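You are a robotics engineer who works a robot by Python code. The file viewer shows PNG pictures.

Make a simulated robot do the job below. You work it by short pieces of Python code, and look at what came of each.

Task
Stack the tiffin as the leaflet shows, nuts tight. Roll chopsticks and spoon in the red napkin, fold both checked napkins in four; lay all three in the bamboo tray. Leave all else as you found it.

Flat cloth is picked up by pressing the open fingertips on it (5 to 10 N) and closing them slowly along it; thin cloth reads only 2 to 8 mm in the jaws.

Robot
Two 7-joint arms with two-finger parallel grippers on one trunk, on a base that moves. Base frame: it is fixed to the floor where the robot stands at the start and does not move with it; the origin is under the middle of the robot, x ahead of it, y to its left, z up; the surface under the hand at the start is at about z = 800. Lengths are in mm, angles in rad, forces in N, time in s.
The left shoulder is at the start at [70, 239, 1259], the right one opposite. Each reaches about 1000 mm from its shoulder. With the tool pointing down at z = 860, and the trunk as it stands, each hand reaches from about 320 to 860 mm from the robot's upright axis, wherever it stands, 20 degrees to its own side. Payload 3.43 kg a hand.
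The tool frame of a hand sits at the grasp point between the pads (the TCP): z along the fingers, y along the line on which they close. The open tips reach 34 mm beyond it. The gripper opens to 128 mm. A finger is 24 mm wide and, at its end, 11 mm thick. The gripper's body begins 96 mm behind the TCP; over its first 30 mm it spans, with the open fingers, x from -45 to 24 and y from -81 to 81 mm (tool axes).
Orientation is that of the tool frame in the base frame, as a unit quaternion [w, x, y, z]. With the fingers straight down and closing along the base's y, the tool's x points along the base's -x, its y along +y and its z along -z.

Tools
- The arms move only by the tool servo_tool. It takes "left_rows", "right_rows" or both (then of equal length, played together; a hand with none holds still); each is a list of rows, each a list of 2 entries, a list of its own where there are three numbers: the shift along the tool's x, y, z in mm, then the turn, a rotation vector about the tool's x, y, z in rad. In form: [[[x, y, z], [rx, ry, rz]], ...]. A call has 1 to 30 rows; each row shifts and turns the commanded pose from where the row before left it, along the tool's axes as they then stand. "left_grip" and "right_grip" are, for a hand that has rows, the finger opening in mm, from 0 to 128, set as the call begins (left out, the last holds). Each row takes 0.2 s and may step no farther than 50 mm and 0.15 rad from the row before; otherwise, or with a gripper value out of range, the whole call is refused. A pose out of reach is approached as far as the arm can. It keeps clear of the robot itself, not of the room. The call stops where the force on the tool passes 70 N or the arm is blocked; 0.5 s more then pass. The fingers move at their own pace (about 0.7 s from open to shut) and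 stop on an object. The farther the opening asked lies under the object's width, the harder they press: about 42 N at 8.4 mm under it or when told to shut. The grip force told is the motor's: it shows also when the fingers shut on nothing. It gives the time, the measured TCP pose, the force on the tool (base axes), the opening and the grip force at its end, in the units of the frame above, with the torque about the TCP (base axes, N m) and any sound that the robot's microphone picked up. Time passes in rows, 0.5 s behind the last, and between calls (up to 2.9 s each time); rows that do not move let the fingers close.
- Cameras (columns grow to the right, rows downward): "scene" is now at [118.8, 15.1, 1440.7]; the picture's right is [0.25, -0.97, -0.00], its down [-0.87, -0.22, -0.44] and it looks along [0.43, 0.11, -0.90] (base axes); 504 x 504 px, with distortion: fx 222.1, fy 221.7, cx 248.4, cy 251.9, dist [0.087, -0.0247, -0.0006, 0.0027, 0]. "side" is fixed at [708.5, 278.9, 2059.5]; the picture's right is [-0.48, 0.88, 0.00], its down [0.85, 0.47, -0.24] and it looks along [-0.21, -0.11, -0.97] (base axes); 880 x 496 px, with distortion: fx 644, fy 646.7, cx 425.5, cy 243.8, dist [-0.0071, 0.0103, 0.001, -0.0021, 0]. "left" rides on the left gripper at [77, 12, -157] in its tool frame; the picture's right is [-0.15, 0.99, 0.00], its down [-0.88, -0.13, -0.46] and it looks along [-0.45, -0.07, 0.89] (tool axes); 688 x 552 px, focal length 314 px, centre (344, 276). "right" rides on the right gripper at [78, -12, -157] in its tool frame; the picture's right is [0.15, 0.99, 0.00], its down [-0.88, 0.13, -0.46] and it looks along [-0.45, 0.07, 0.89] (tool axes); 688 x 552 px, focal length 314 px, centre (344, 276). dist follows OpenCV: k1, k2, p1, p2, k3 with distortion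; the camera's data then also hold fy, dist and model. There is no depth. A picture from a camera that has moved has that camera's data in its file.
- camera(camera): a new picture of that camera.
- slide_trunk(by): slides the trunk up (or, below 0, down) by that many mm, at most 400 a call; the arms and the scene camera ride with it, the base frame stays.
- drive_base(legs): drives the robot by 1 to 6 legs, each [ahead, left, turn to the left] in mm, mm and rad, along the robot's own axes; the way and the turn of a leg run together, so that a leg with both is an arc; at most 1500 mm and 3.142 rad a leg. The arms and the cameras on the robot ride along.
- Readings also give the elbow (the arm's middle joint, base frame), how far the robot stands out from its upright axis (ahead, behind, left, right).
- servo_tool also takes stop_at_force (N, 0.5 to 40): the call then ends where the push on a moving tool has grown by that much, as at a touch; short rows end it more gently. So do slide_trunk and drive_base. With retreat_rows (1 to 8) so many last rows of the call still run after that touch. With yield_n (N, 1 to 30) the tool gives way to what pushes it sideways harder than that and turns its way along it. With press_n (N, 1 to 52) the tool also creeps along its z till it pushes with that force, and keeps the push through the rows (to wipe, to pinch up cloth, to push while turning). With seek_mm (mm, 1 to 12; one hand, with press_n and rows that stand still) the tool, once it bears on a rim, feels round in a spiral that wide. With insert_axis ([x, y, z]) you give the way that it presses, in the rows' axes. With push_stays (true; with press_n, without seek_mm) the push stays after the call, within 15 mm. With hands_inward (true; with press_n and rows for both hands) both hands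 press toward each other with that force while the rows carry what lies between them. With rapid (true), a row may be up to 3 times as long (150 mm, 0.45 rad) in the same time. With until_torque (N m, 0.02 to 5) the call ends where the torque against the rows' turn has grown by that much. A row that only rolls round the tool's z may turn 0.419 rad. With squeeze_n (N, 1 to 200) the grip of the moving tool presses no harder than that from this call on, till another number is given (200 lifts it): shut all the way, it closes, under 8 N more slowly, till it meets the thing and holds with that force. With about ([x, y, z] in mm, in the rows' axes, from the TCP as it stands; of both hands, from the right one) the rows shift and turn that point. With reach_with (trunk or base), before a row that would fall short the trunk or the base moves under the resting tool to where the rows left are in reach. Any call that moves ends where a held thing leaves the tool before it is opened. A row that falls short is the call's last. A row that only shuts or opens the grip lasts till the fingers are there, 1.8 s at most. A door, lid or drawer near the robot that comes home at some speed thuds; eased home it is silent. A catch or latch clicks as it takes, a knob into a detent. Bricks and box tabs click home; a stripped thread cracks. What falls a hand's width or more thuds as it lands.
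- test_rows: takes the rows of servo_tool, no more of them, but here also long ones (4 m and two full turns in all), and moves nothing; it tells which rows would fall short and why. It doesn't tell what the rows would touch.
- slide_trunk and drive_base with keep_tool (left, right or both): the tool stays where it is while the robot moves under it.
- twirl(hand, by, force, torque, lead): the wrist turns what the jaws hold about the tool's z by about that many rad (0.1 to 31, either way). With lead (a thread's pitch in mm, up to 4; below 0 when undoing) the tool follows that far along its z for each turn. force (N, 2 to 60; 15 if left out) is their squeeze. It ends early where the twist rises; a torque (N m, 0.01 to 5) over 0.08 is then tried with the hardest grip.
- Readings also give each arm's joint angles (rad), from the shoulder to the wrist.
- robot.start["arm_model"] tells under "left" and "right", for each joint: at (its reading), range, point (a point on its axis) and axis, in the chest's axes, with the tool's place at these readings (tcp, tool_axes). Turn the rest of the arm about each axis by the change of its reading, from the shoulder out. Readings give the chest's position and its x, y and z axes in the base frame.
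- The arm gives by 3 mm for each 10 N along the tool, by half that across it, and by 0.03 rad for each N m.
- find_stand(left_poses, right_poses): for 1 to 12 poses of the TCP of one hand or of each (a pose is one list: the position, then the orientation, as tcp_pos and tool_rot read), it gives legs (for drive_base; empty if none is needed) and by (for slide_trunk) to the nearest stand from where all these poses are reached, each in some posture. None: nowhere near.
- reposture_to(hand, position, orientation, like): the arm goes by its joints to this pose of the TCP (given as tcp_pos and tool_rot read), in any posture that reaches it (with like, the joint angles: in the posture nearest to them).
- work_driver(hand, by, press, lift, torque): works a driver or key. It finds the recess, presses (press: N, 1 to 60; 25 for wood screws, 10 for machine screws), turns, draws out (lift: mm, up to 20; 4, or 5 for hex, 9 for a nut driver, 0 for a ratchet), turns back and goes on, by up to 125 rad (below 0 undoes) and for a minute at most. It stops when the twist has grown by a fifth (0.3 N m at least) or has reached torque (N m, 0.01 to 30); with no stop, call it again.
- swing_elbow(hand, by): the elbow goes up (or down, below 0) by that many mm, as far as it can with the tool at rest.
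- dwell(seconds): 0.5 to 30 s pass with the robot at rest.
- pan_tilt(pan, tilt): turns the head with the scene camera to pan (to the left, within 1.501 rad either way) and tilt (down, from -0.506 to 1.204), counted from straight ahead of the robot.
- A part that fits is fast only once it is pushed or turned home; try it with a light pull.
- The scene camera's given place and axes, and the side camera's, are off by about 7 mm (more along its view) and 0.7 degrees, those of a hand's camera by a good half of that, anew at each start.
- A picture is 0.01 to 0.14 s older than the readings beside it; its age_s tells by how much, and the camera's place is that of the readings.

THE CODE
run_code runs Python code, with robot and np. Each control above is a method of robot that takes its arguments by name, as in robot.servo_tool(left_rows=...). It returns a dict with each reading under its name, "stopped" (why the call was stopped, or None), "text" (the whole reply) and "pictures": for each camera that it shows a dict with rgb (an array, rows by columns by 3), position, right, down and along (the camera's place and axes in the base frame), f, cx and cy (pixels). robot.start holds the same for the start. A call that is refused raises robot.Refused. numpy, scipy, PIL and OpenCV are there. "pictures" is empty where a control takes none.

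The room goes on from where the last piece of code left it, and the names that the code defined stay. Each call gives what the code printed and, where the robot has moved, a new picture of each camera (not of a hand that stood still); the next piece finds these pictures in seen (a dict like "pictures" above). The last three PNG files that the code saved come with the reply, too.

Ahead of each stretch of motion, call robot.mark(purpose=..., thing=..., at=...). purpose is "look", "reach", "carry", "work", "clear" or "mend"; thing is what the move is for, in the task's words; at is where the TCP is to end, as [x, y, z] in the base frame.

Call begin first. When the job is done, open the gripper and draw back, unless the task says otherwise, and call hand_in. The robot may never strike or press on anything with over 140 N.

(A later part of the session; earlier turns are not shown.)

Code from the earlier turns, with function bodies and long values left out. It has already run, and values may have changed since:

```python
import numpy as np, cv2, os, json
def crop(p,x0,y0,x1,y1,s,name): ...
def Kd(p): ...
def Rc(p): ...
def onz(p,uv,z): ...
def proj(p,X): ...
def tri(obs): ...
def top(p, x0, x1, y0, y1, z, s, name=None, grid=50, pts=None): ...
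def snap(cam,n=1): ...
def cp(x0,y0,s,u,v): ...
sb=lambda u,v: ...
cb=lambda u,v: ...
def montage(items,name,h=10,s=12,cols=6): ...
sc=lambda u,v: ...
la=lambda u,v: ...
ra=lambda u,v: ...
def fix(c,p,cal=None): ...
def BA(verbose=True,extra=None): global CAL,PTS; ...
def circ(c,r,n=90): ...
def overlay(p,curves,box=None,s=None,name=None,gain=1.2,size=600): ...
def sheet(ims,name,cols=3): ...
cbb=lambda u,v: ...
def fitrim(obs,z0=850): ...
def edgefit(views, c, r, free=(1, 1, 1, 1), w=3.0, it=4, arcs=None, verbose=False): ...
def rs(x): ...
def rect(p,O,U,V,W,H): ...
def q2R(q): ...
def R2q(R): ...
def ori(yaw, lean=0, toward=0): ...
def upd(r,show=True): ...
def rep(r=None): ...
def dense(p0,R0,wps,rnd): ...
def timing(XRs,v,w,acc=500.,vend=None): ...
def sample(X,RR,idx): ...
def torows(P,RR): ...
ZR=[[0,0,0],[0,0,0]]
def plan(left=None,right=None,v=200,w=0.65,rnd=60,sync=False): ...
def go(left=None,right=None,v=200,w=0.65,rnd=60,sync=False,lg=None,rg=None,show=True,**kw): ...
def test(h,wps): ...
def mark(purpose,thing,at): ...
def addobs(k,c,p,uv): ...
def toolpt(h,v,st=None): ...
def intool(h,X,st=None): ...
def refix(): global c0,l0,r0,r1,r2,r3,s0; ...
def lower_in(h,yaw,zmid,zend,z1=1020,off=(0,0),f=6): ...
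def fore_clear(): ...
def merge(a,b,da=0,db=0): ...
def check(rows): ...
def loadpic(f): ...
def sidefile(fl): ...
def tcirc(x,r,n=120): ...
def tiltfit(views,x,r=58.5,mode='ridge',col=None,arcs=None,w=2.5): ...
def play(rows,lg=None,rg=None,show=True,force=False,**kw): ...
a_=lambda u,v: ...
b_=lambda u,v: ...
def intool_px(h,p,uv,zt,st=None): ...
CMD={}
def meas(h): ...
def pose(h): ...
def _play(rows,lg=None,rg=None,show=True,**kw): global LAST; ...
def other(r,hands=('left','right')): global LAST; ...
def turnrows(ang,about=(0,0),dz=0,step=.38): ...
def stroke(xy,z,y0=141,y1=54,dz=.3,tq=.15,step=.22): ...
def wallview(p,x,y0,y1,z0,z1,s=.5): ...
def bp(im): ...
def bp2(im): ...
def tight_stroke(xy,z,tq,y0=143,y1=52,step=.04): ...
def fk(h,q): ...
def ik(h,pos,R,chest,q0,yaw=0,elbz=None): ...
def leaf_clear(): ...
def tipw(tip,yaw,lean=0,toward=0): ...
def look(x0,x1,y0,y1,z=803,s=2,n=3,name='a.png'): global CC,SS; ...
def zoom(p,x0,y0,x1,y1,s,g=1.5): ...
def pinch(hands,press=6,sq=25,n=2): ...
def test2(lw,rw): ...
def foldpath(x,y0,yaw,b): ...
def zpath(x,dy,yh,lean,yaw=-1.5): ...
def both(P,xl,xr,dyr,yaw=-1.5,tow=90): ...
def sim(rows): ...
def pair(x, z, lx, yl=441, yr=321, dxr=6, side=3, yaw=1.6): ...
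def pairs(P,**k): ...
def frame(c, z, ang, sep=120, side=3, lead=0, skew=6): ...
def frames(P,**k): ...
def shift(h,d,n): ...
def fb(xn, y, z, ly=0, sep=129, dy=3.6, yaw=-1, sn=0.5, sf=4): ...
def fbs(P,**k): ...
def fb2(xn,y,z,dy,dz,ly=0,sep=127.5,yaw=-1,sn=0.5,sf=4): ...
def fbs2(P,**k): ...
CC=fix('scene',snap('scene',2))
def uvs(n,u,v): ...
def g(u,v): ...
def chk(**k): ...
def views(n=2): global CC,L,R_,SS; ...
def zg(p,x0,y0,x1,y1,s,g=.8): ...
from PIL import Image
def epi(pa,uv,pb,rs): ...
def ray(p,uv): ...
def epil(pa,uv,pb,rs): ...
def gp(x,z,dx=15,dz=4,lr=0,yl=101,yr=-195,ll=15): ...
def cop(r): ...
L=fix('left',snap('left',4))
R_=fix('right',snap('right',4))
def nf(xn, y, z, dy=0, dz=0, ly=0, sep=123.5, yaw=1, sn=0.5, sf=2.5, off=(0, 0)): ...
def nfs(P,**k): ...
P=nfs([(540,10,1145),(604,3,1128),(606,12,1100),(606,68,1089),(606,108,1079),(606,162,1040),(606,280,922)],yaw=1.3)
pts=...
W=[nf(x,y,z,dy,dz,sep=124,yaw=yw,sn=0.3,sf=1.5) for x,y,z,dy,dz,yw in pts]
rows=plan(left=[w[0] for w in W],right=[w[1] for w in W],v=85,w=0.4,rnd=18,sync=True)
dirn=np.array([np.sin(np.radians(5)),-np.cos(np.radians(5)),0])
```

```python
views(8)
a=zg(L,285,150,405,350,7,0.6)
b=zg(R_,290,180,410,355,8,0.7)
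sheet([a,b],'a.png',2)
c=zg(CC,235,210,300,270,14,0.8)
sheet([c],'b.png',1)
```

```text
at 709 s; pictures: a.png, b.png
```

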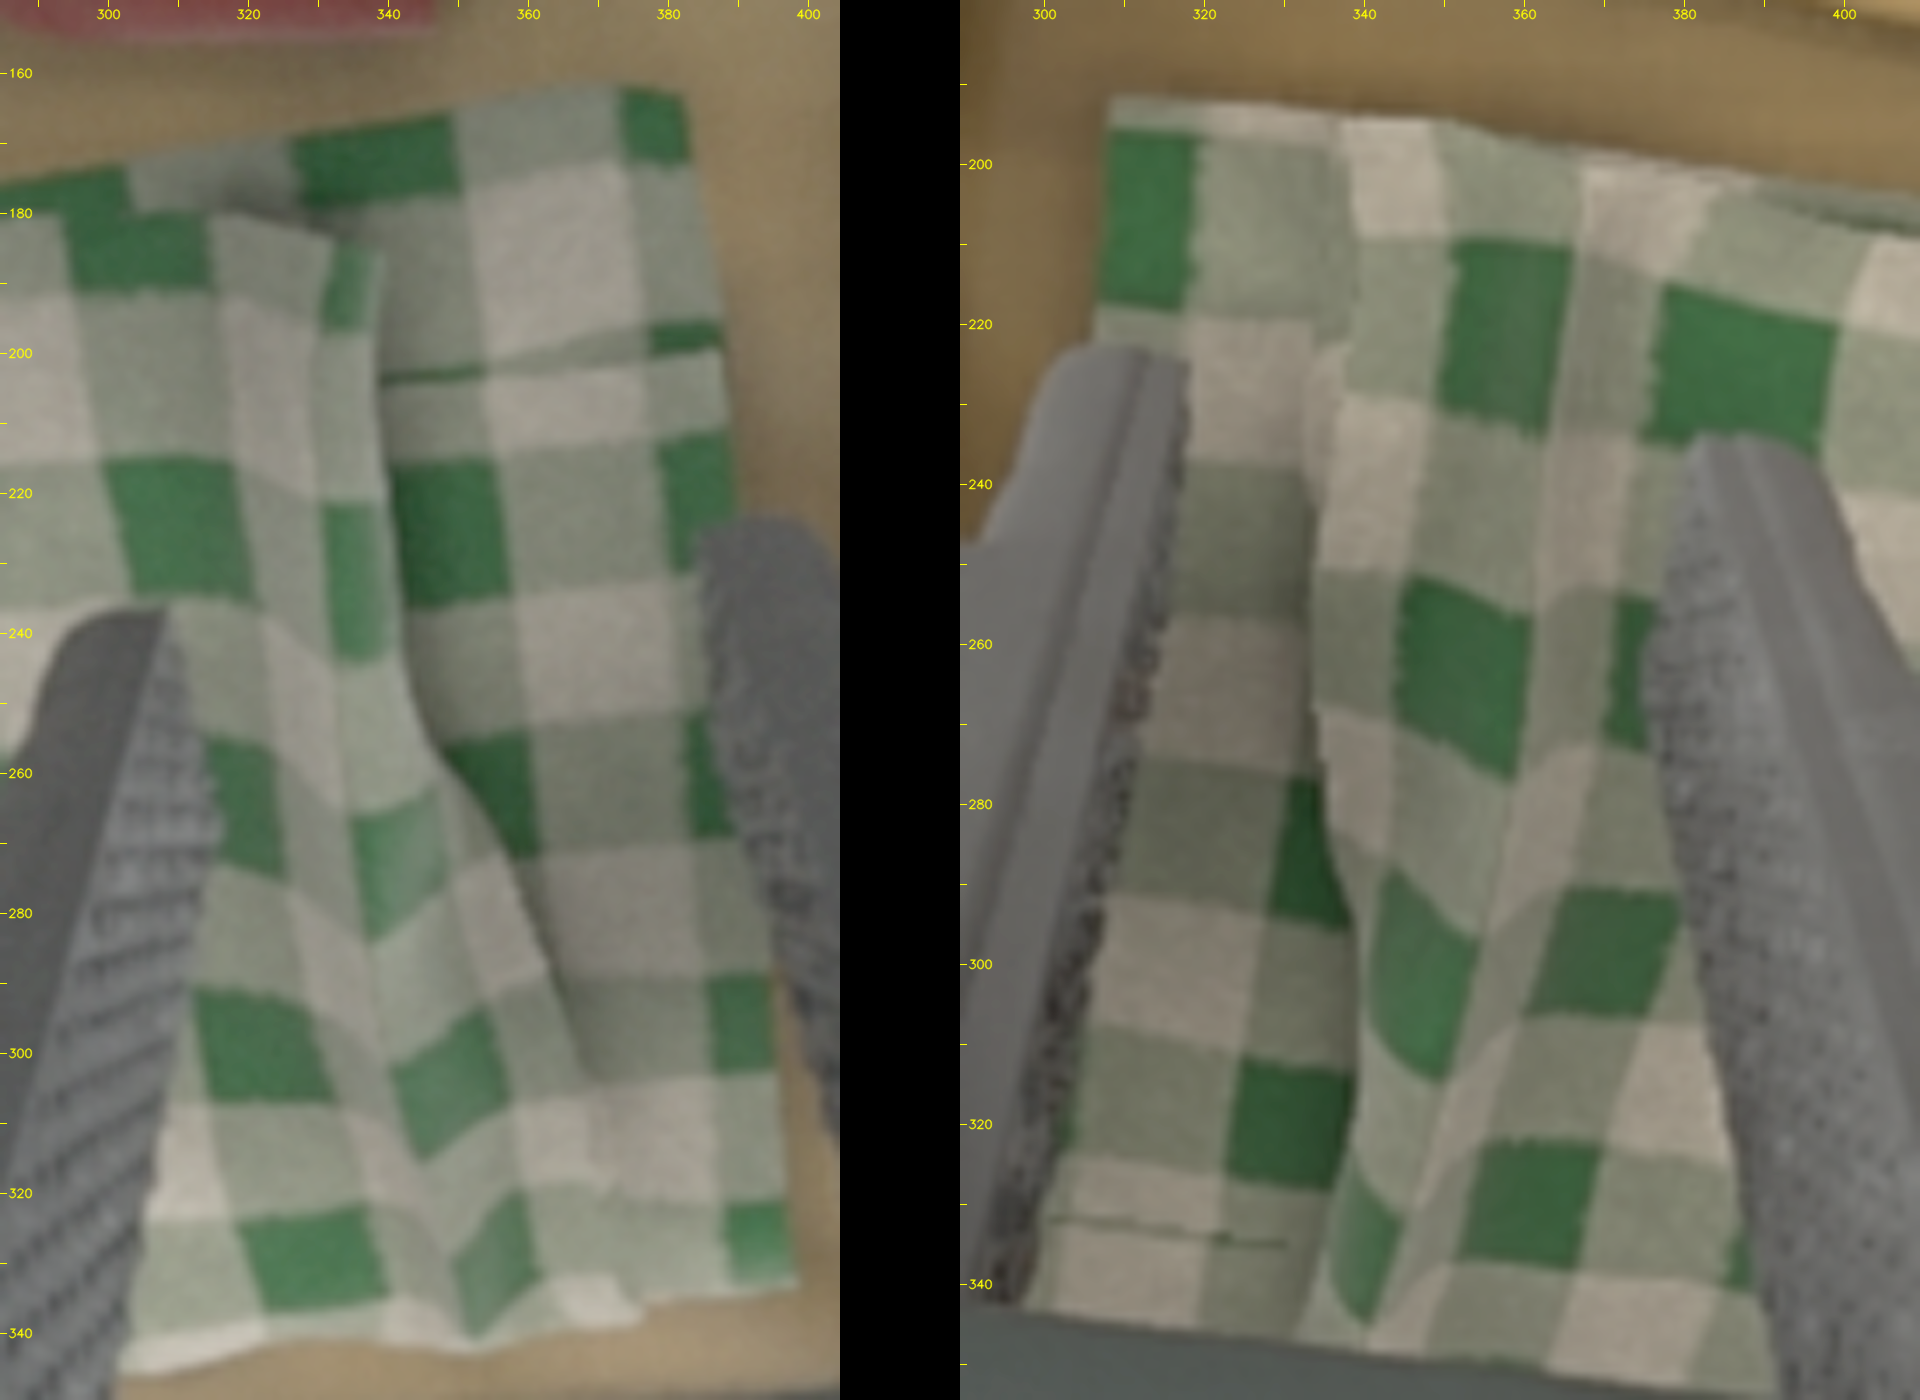

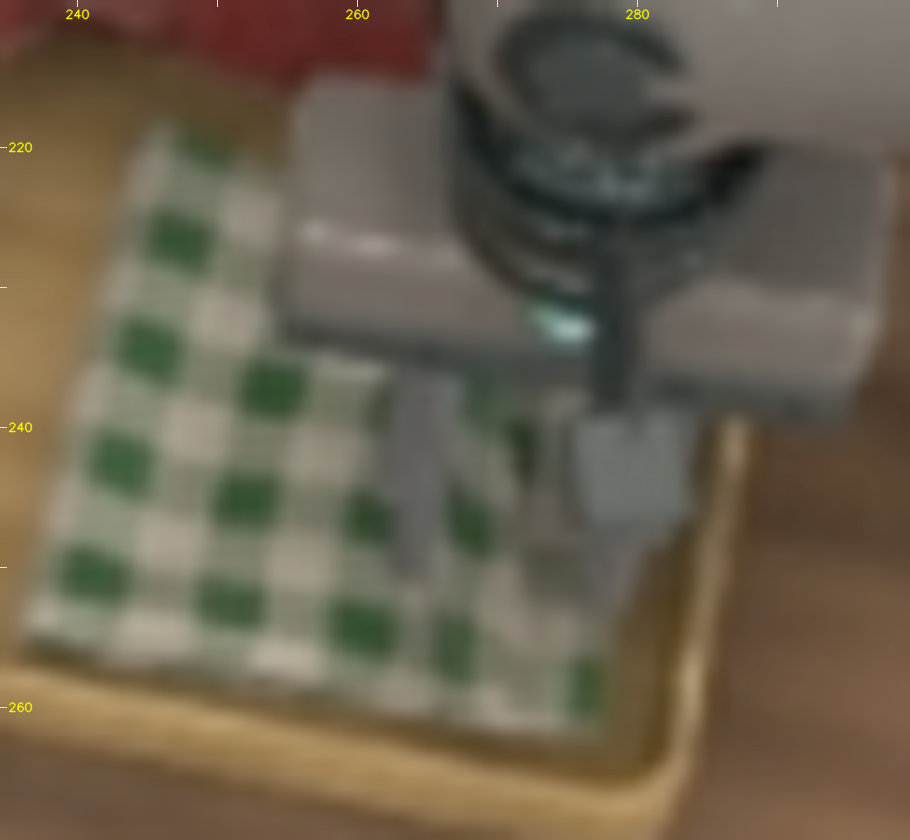

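```python
F={'t29 s29':((331,221.5),(341,346)),'t29 s49':((332.5,244),(344.5,332)),'t49 s29':((318.5,215),(352,337)),'t49 s49':((321.5,236),(356,322)),
't29 s68':((335,266),(350,315)),'t29 s87':((337.5,284),(354,297)),'t10 s68':((347,262),(341,305)),'t10 s87':((349,277),(343,288)),
't29 s107':((340.5,302),(358,277)),'t29 s126':((345,316),(361,256.5)),'t10 s107':((354,293),(343.5,269.5)),'t10 s126':((357,306.5),(345.5,251)),
't29 s146':((349,330),(363,234)),'t29 s165':((352.5,341),(366,211)),'t10 s146':((359.5,320),(349.5,231)),'t10 s165':((362,332),(351,209)),'t0 s165':((373,332),(339,209)),'t49 s146':((337,321),(376,235))}
for k,(a,b) in F.items():
    X,e=tri([(L,a),(R_,b)]);print(k,X.round(1),e)
```

```text
t29 s29 [747.9 121.5 830.2] [1.5, 1.5]
t29 s49 [729.  121.2 831.8] [0.9, 0.9]
t49 s29 [748.1 133.1 812.2] [1.8, 1.8]
t49 s49 [728.7 132.4 811.8] [1.8, 1.8]
t29 s68 [708.4 121.  831.9] [1.3, 1.3]
t29 s87 [689.5 120.2 830.3] [1.3, 1.3]
t10 s68 [706.4 111.2 821.4] [1.9, 1.9]
t10 s87 [689.3 109.7 818.3] [1.3, 1.3]
t29 s107 [669.3 118.8 829. ] [1.2, 1.2]
t29 s126 [650.7 116.2 826. ] [1.7, 1.7]
t10 s107 [670.8 105.8 817. ] [1.2, 1.2]
t10 s126 [653.5 103.5 814.7] [1.2, 1.2]
t29 s146 [631.3 113.1 823.2] [1.5, 1.5]
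t29 s165 [612.8 110.7 818.5] [1.8, 1.8]
t10 s146 [635.1 102.2 812.5] [1.7, 1.7]
t10 s165 [616.6  99.5 809. ] [1.2, 1.2]
t0 s165 [618.2  88.6 812.1] [1.8, 1.8]
t49 s146 [633.7 125.8 810.7] [2.1, 2.1]
at 709 s; pictures: none, as the robot has not moved
```

```python
lw=[tipw((743,119.5,850),-175,0.8,180),tipw((743,119.5,823),-175,0.5,180),tipw((741.5,139,822),-175,0.3,180),tipw((741.5,139,813.5),-175,0.2,180)]
rw=[tipw((621,113,850),5),tipw((621,113,830),5),tipw((621,113,820),5),tipw((621,113,813),5)]
mark('mend','green checked napkin',lw[-1][0])
r=go(left=lw,right=rw,v=45,w=0.4,rnd=3,sync=True,lg=24,rg=28)
B0={h:(np.array(r[h+'_ft_torque']),np.array(r[h+'_ft_force'])) for h in('left','right')}
L=fix('left',snap('left',4));R_=fix('right',snap('right',4))
sheet([top(R_,590,720,50,180,810,7,grid=10),top(L,670,800,50,180,810,7,grid=10)],'b.png',2)
```

```text
t=711.8 stop=None
 left p=[741.4, 139.3, 848.2] yaw=-175.1 z=[-0.008  0.004 -1.   ] F=[-0.8, 0.3, -0.1] T=[-0.1, -0.18, 0.01] w=23.5 gf=0.1 elb=[538.0, 376.0, 1220.0]
 right p=[620.8, 113.0, 847.0] yaw=4.9 z=[-0.     0.002 -1.   ] F=[0.0, -0.5, 0.4] T=[0.08, -0.02, 0.0] w=28.0 gf=0.1 elb=[545.0, -191.0, 1217.0]
at 712 s; pictures: scene, right, left, side, b.png
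```

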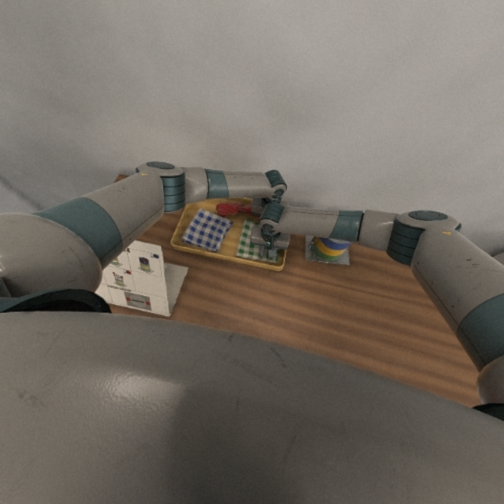

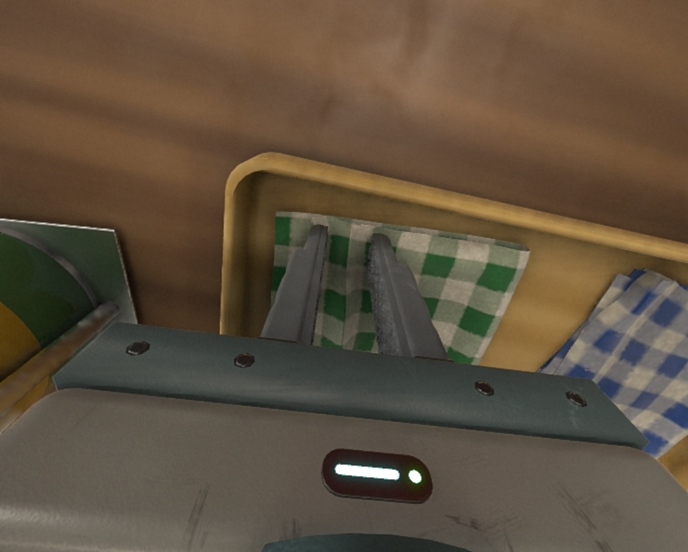

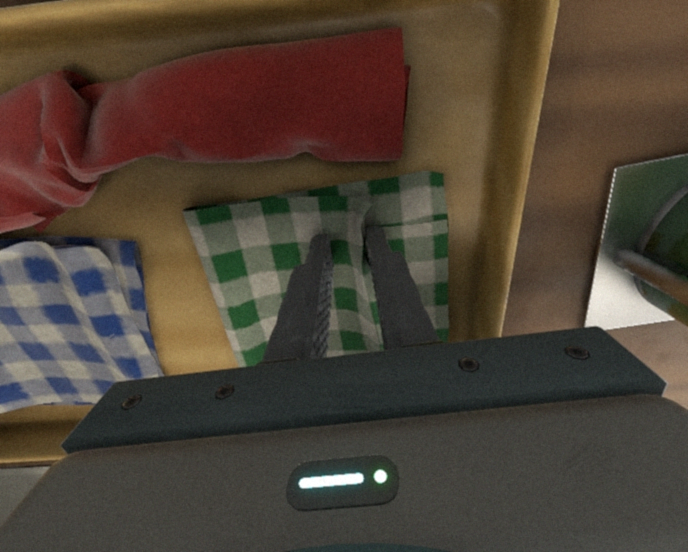

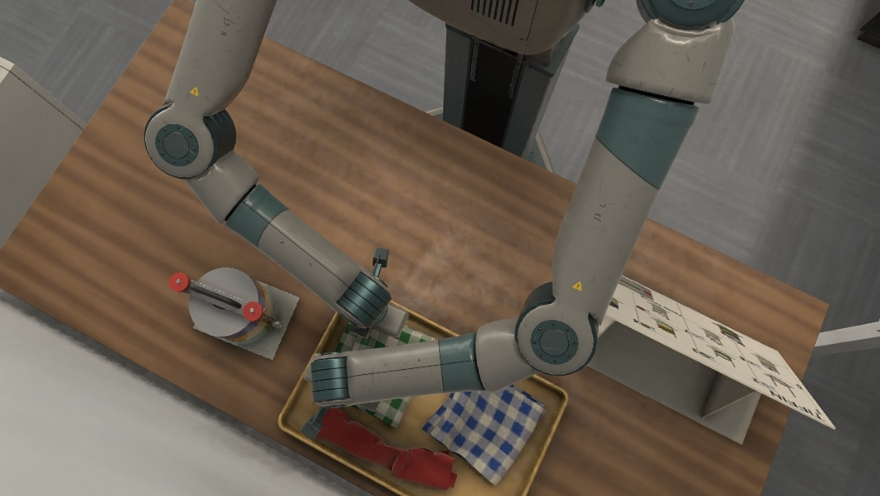

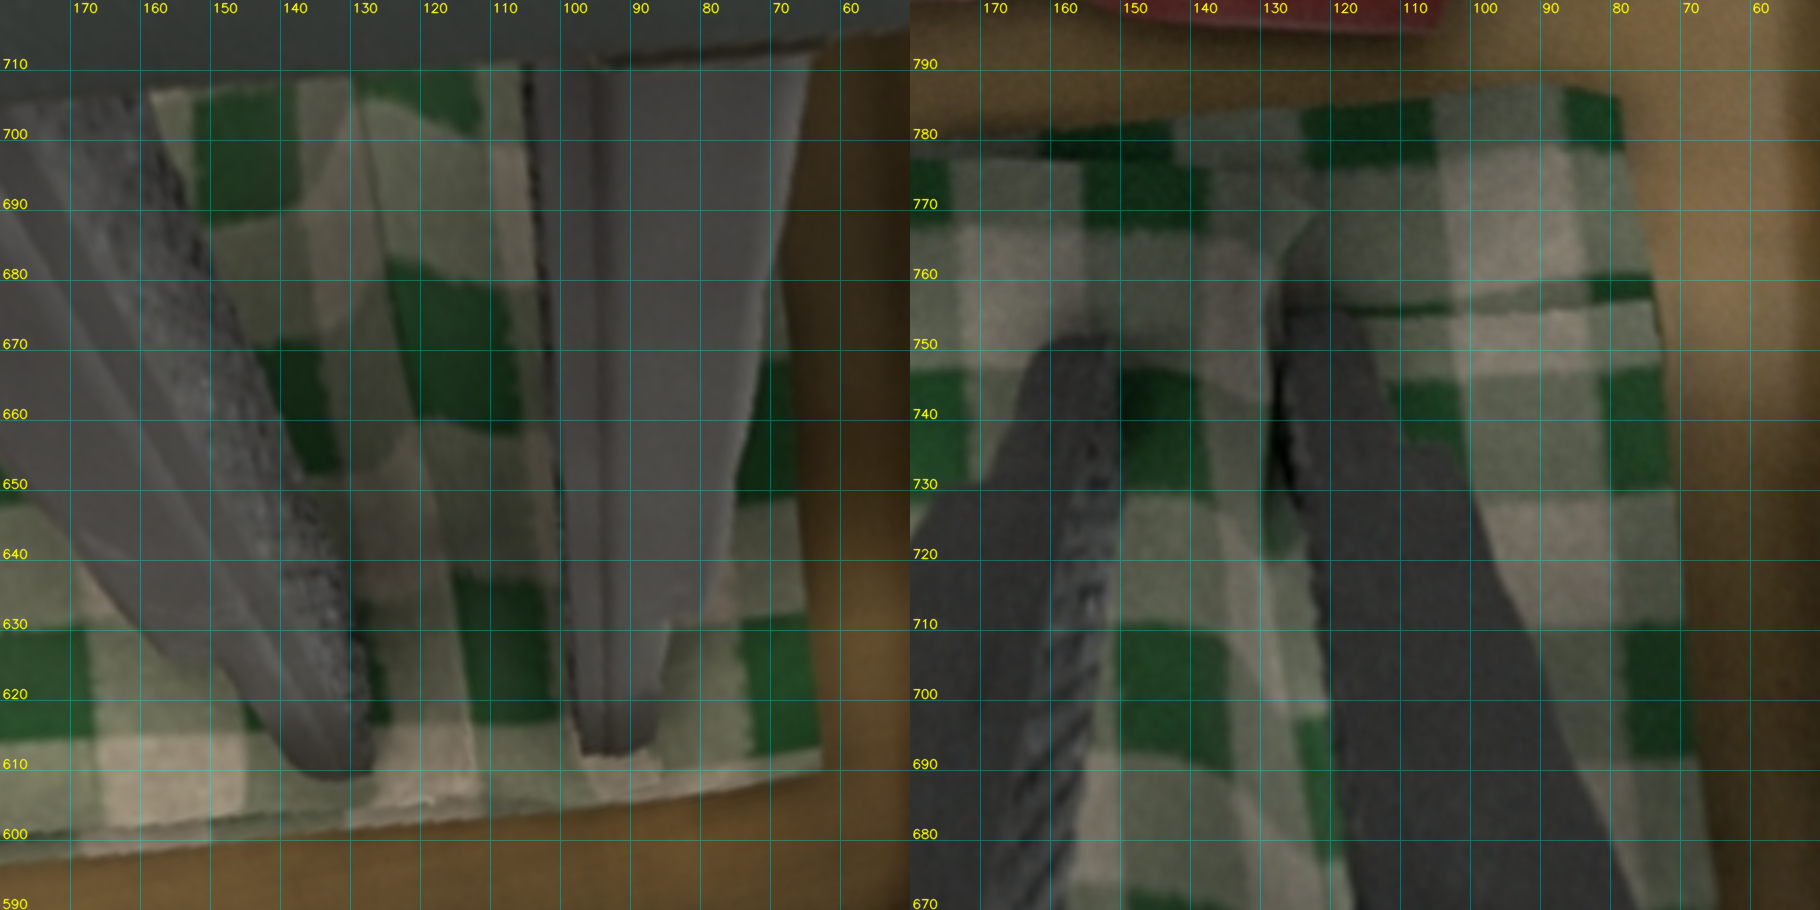

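```python
L=fix('left',snap('left',12))
g=L['rgb'].astype(float)
crop=g[175:300,315:405]
lo,hi=np.percentile(crop,1),np.percentile(crop,99.5)
q=dict(L);q['rgb']=np.clip((g-lo)/(hi-lo)*255,0,255).astype(np.uint8)
SS=fix('side',snap('side',4))
sheet([zg(q,315,175,405,300,10,0.8),zg(SS,320,350,420,440,9,0.7)],'a.png',2)
```

```text
at 712 s; pictures: a.png
```

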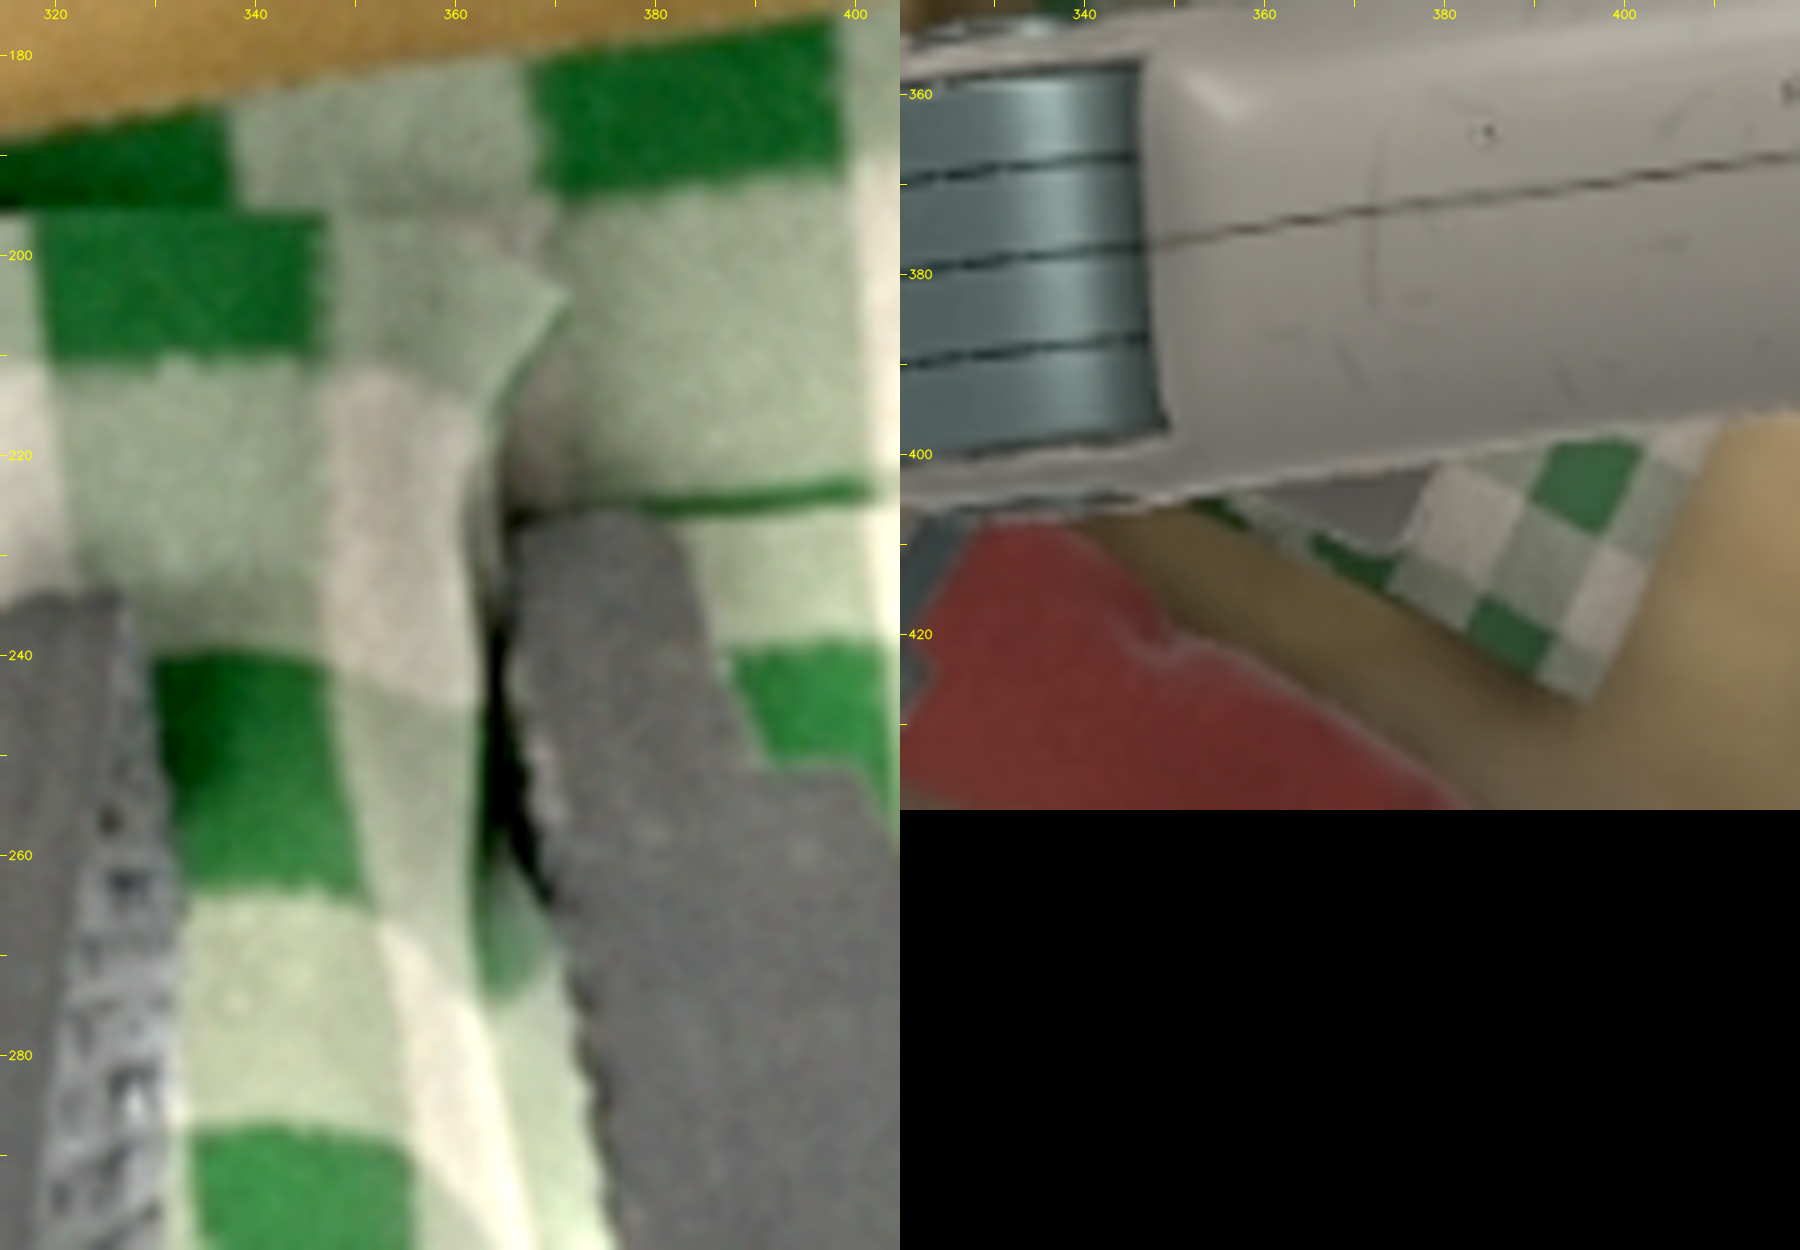

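```python
def cop2(r,h):
    dT=np.array(r[h+'_ft_torque'])-B0[h][0];dF=np.array(r[h+'_ft_force'])-B0[h][1]
    return round(float((dT[0]*1000-34*dF[1])/dF[2]),1),round(float(dF[2]),1)
mark('mend','green checked napkin',pose('right')[0]+[1,-11,-4])
r=play({'right':[[[0,0,2],[0.003,0,0]],ZR,ZR,ZR]},press_n=7,force=True)
CMD.pop('right',None)
print(cop2(r,'right'),toolpt('right',(0,0,34)))
```

```text
t=712.7 stop=None
 right p=[621.2, 113.2, 842.8] yaw=4.9 z=[ 0.002  0.    -1.   ] F=[-0.4, -1.0, 8.8] T=[-0.01, -0.07, 0.0] w=28.0 gf=0.0 elb=[543.0, -189.0, 1214.0]
(-8.7, 8.4) [621.26794212 113.20292444 808.80006801]
at 713 s; pictures: scene, right, side
```

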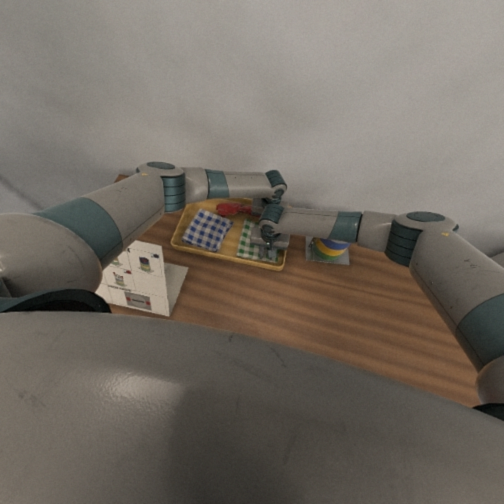

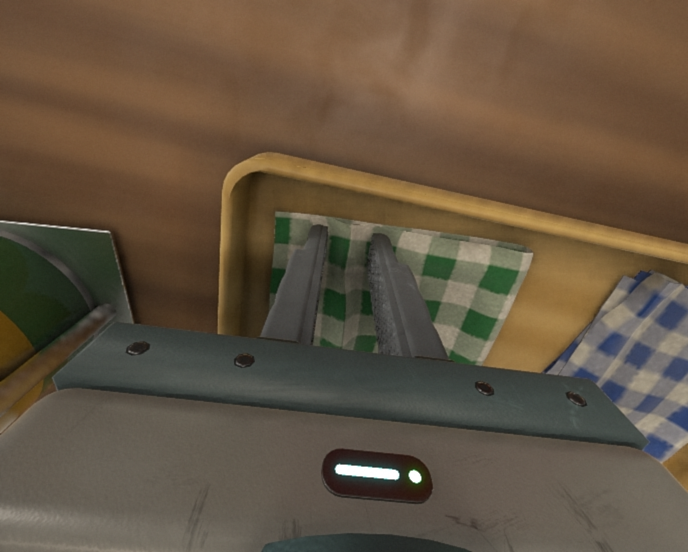

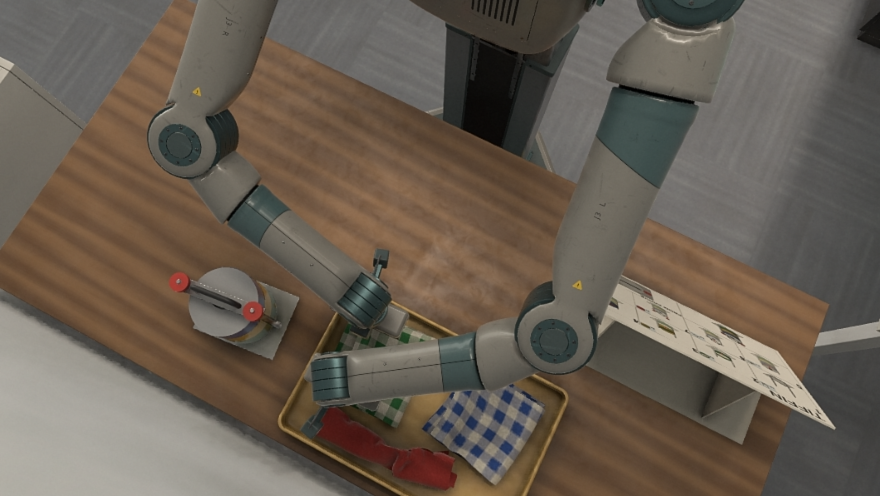

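```python
r=play({'right':[[[0,0,0],[0.005,0,0]],ZR]},press_n=6,force=True,show=False);CMD.pop('right',None)
print(cop2(r,'right'))
for op in(39,50):
    r=play({'right':[[[0,-5.5,0],[0,0,0]],ZR]},rg=op,press_n=6,force=True);CMD.pop('right',None)
    print(cop2(r,'right'))
L=fix('left',snap('left',4));R_=fix('right',snap('right',4))
sheet([top(R_,590,720,50,180,810,7,grid=10),top(L,640,800,50,180,810,6,grid=10)],'b.png',2)
```

```text
(13.9, 6.0)
t=714.2 stop=None
 right p=[621.5, 109.7, 842.9] yaw=4.9 z=[ 0.006 -0.006 -1.   ] F=[-0.4, 1.5, 4.8] T=[0.02, -0.05, 0.01] w=39.0 gf=0.0 elb=[544.0, -192.0, 1214.0]
(-29.1, 4.4)
t=715.1 stop=None
 right p=[622.2, 103.7, 842.8] yaw=4.9 z=[ 0.006 -0.004 -1.   ] F=[-0.6, 1.9, 6.6] T=[0.02, -0.01, 0.02] w=49.5 gf=0.0 elb=[543.0, -198.0, 1215.0]
(-22.8, 6.2)
at 715 s; pictures: scene, right, side, b.png
```

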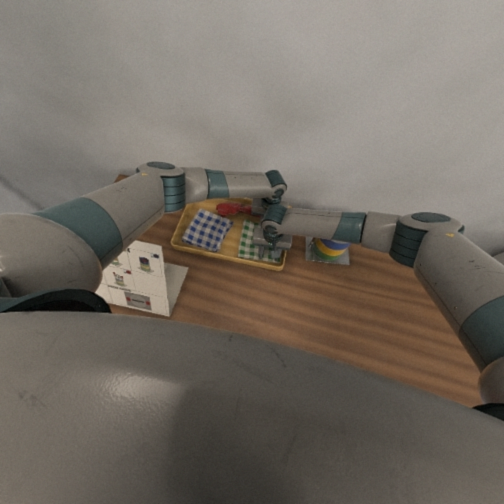

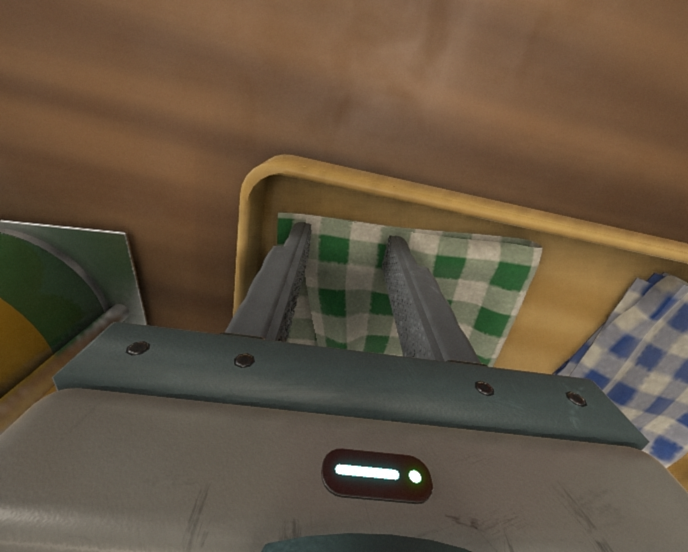

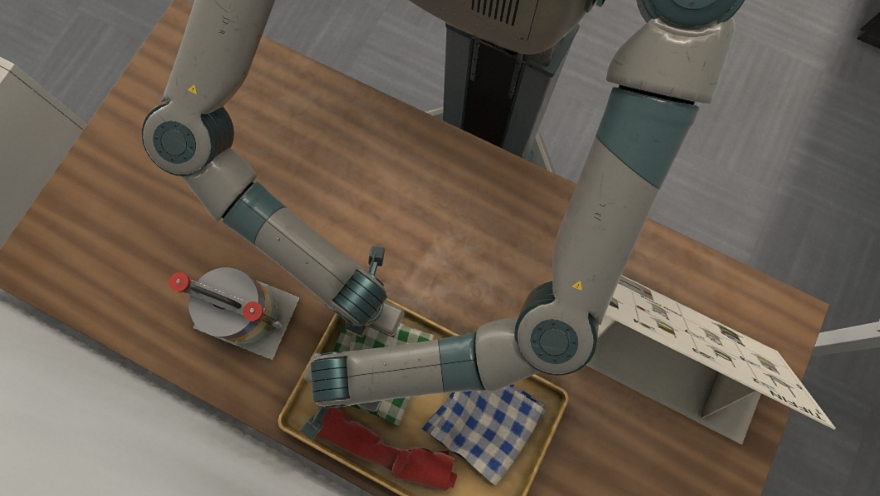

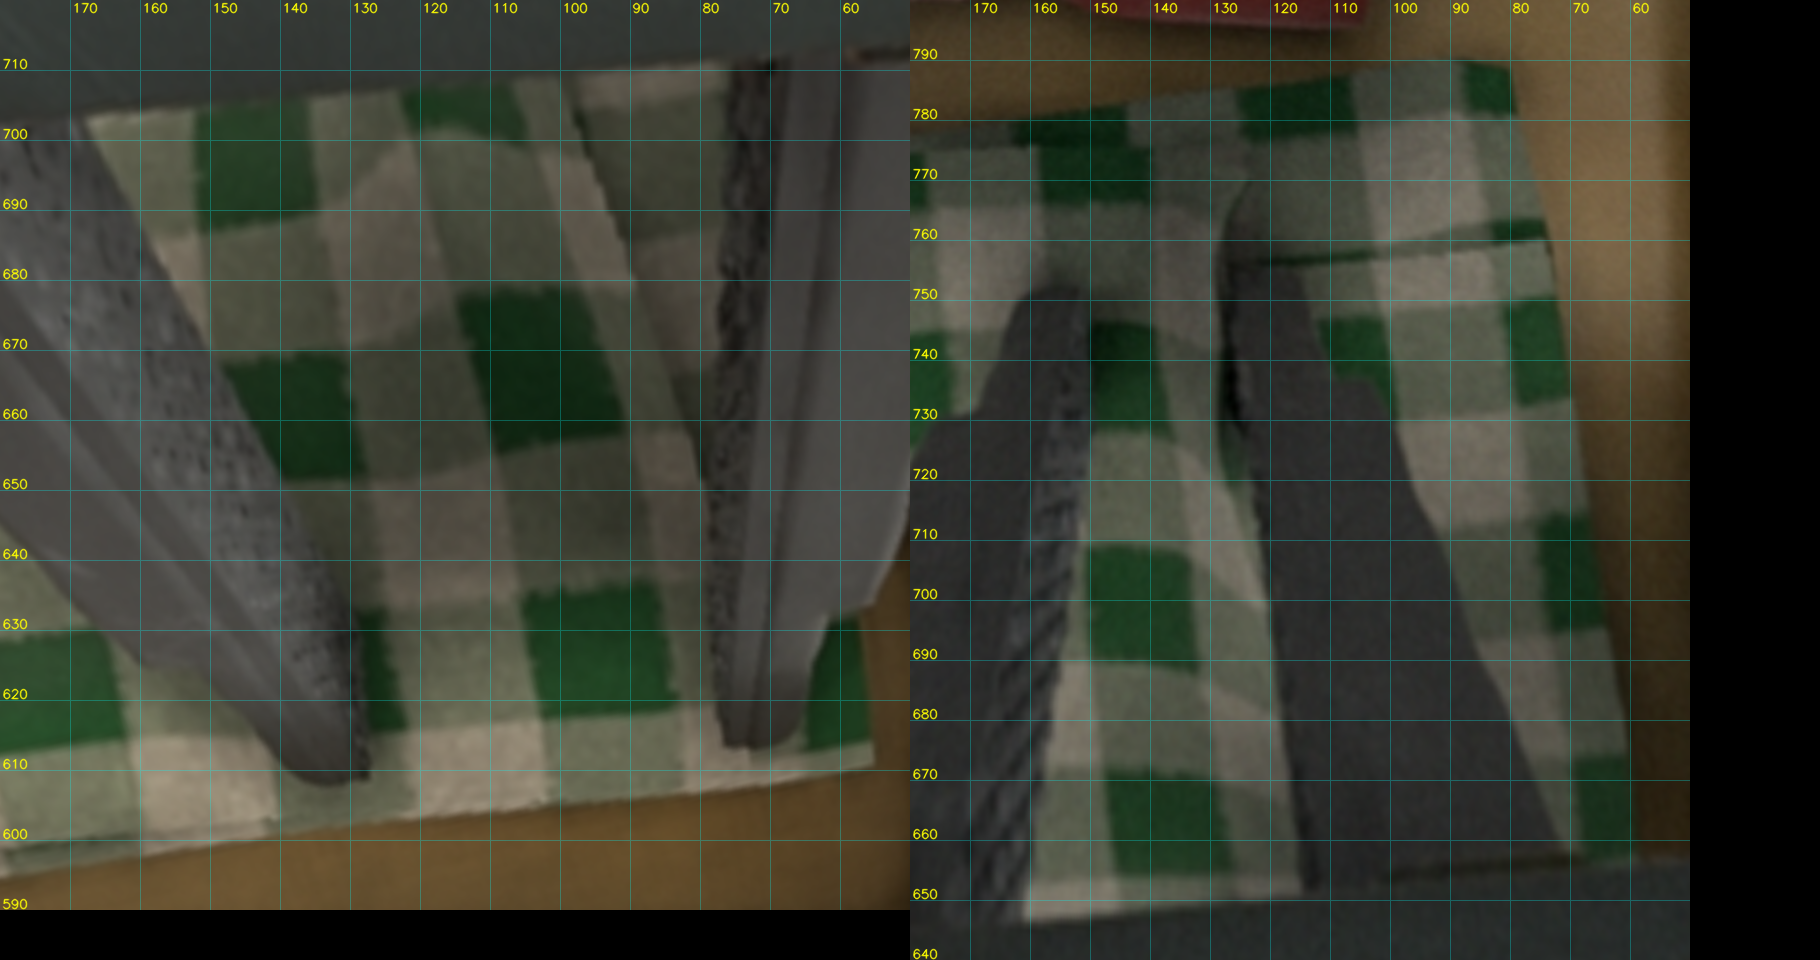

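```python
import inspect
print(pose('left') if callable(pose) else pose)
```

```text
(array([741.52022619, 139.13459576, 847.81484358]), Rotation.from_matrix(array([[ 0.99621603,  0.08677306, -0.00490431],
                            [ 0.08677938, -0.99622696,  0.00109108],
                            [-0.00479113, -0.00151254, -0.99998738]])))
at 715 s; pictures: none, as the robot has not moved
```

```python
views(2)
Image.fromarray(L['rgb']).save('l.png');Image.fromarray(R_['rgb']).save('r.png')
sheet([top(SS,560,880,20,300,808,3),top(CC,560,880,20,300,808,3)],'a.png',2)
```

```text
at 715 s; pictures: l.png, r.png, a.png
```

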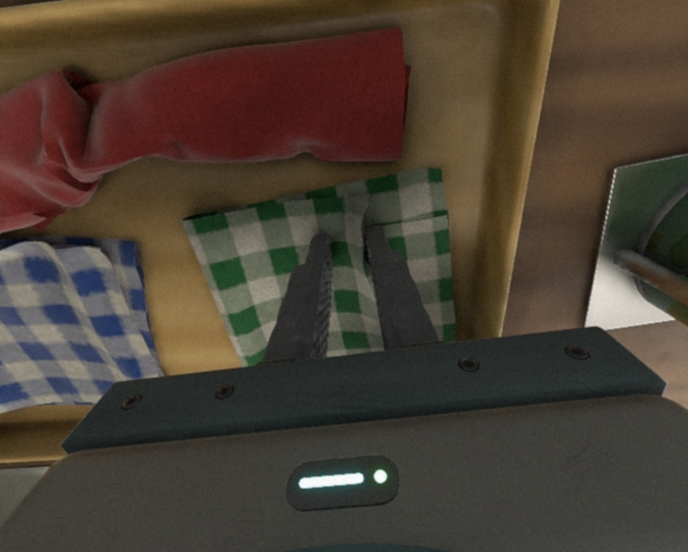

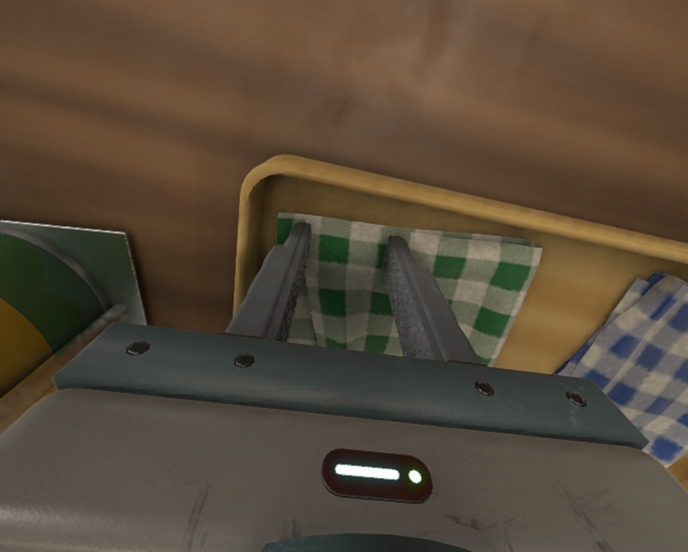

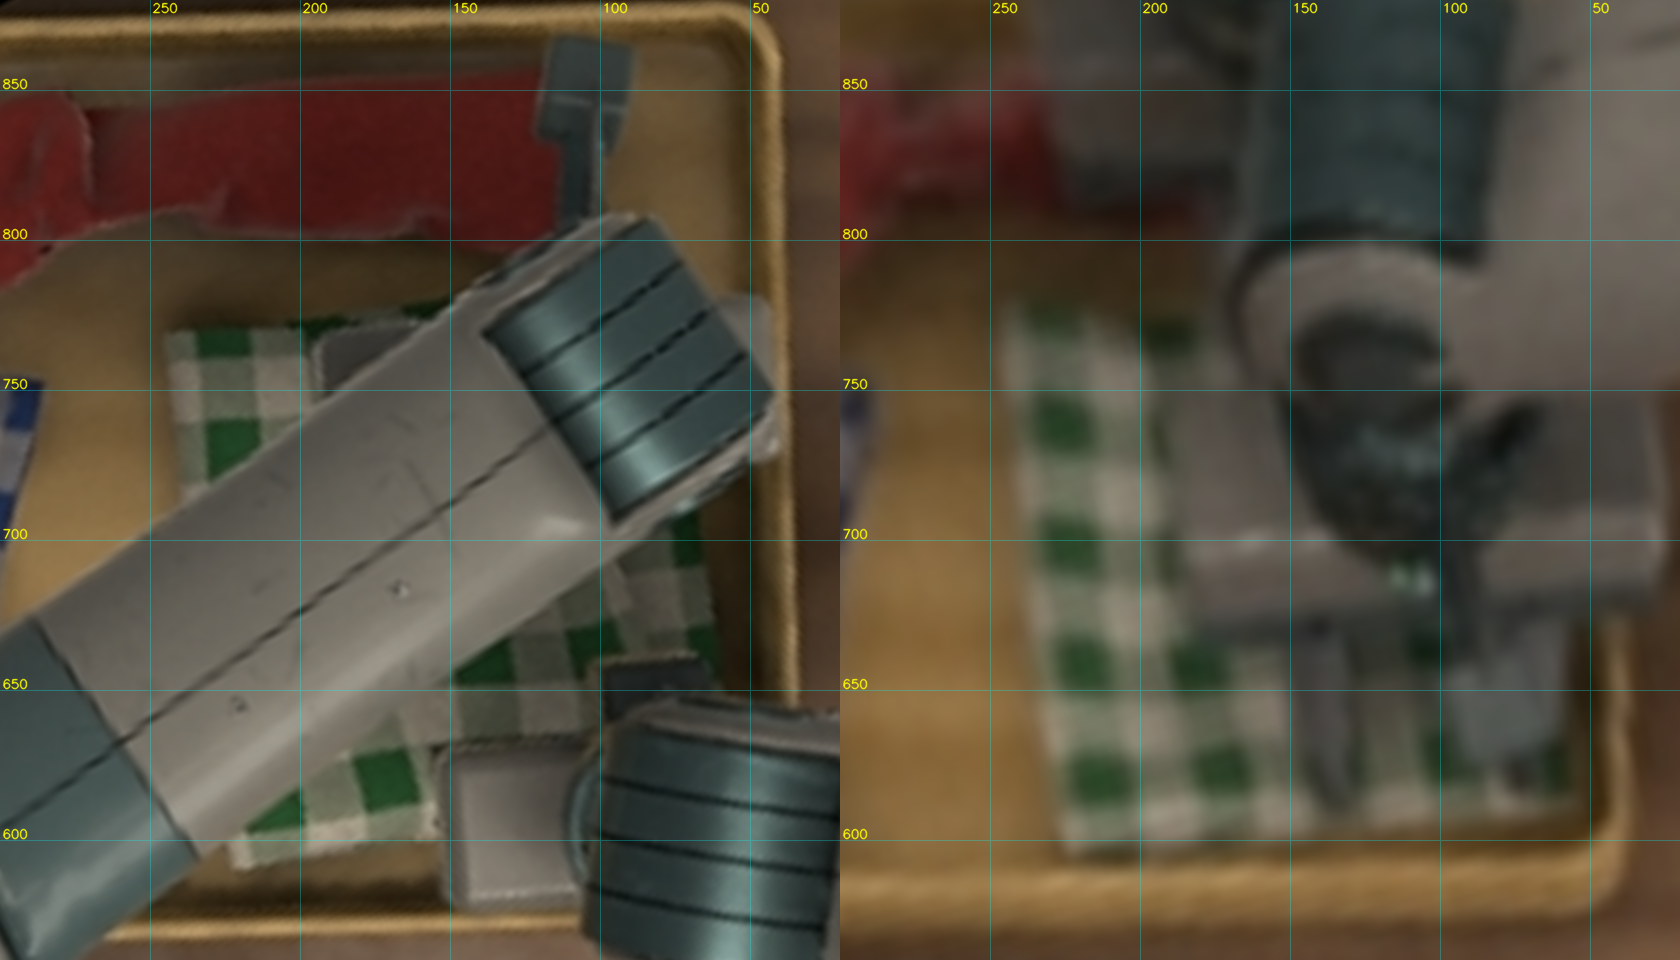

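```python
w=tipw((741.4,139,848),-175)
mark('clear','green checked napkin',w[0])
r=go(left=[w],v=60,lg=50)
views(2)
sheet([zg(L,200,120,500,380,3),zg(R_,230,160,580,400,2.6)],'a.png',2)
```

```text
t=716.3 stop=None
 left p=[741.1, 139.8, 881.8] yaw=-175.1 z=[ 0.004 -0.004 -1.   ] F=[-0.3, 0.1, -0.8] T=[-0.04, -0.07, 0.0] w=49.5 gf=0.0 elb=[543.0, 393.0, 1234.0]
at 716 s; pictures: scene, left, side, a.png
```

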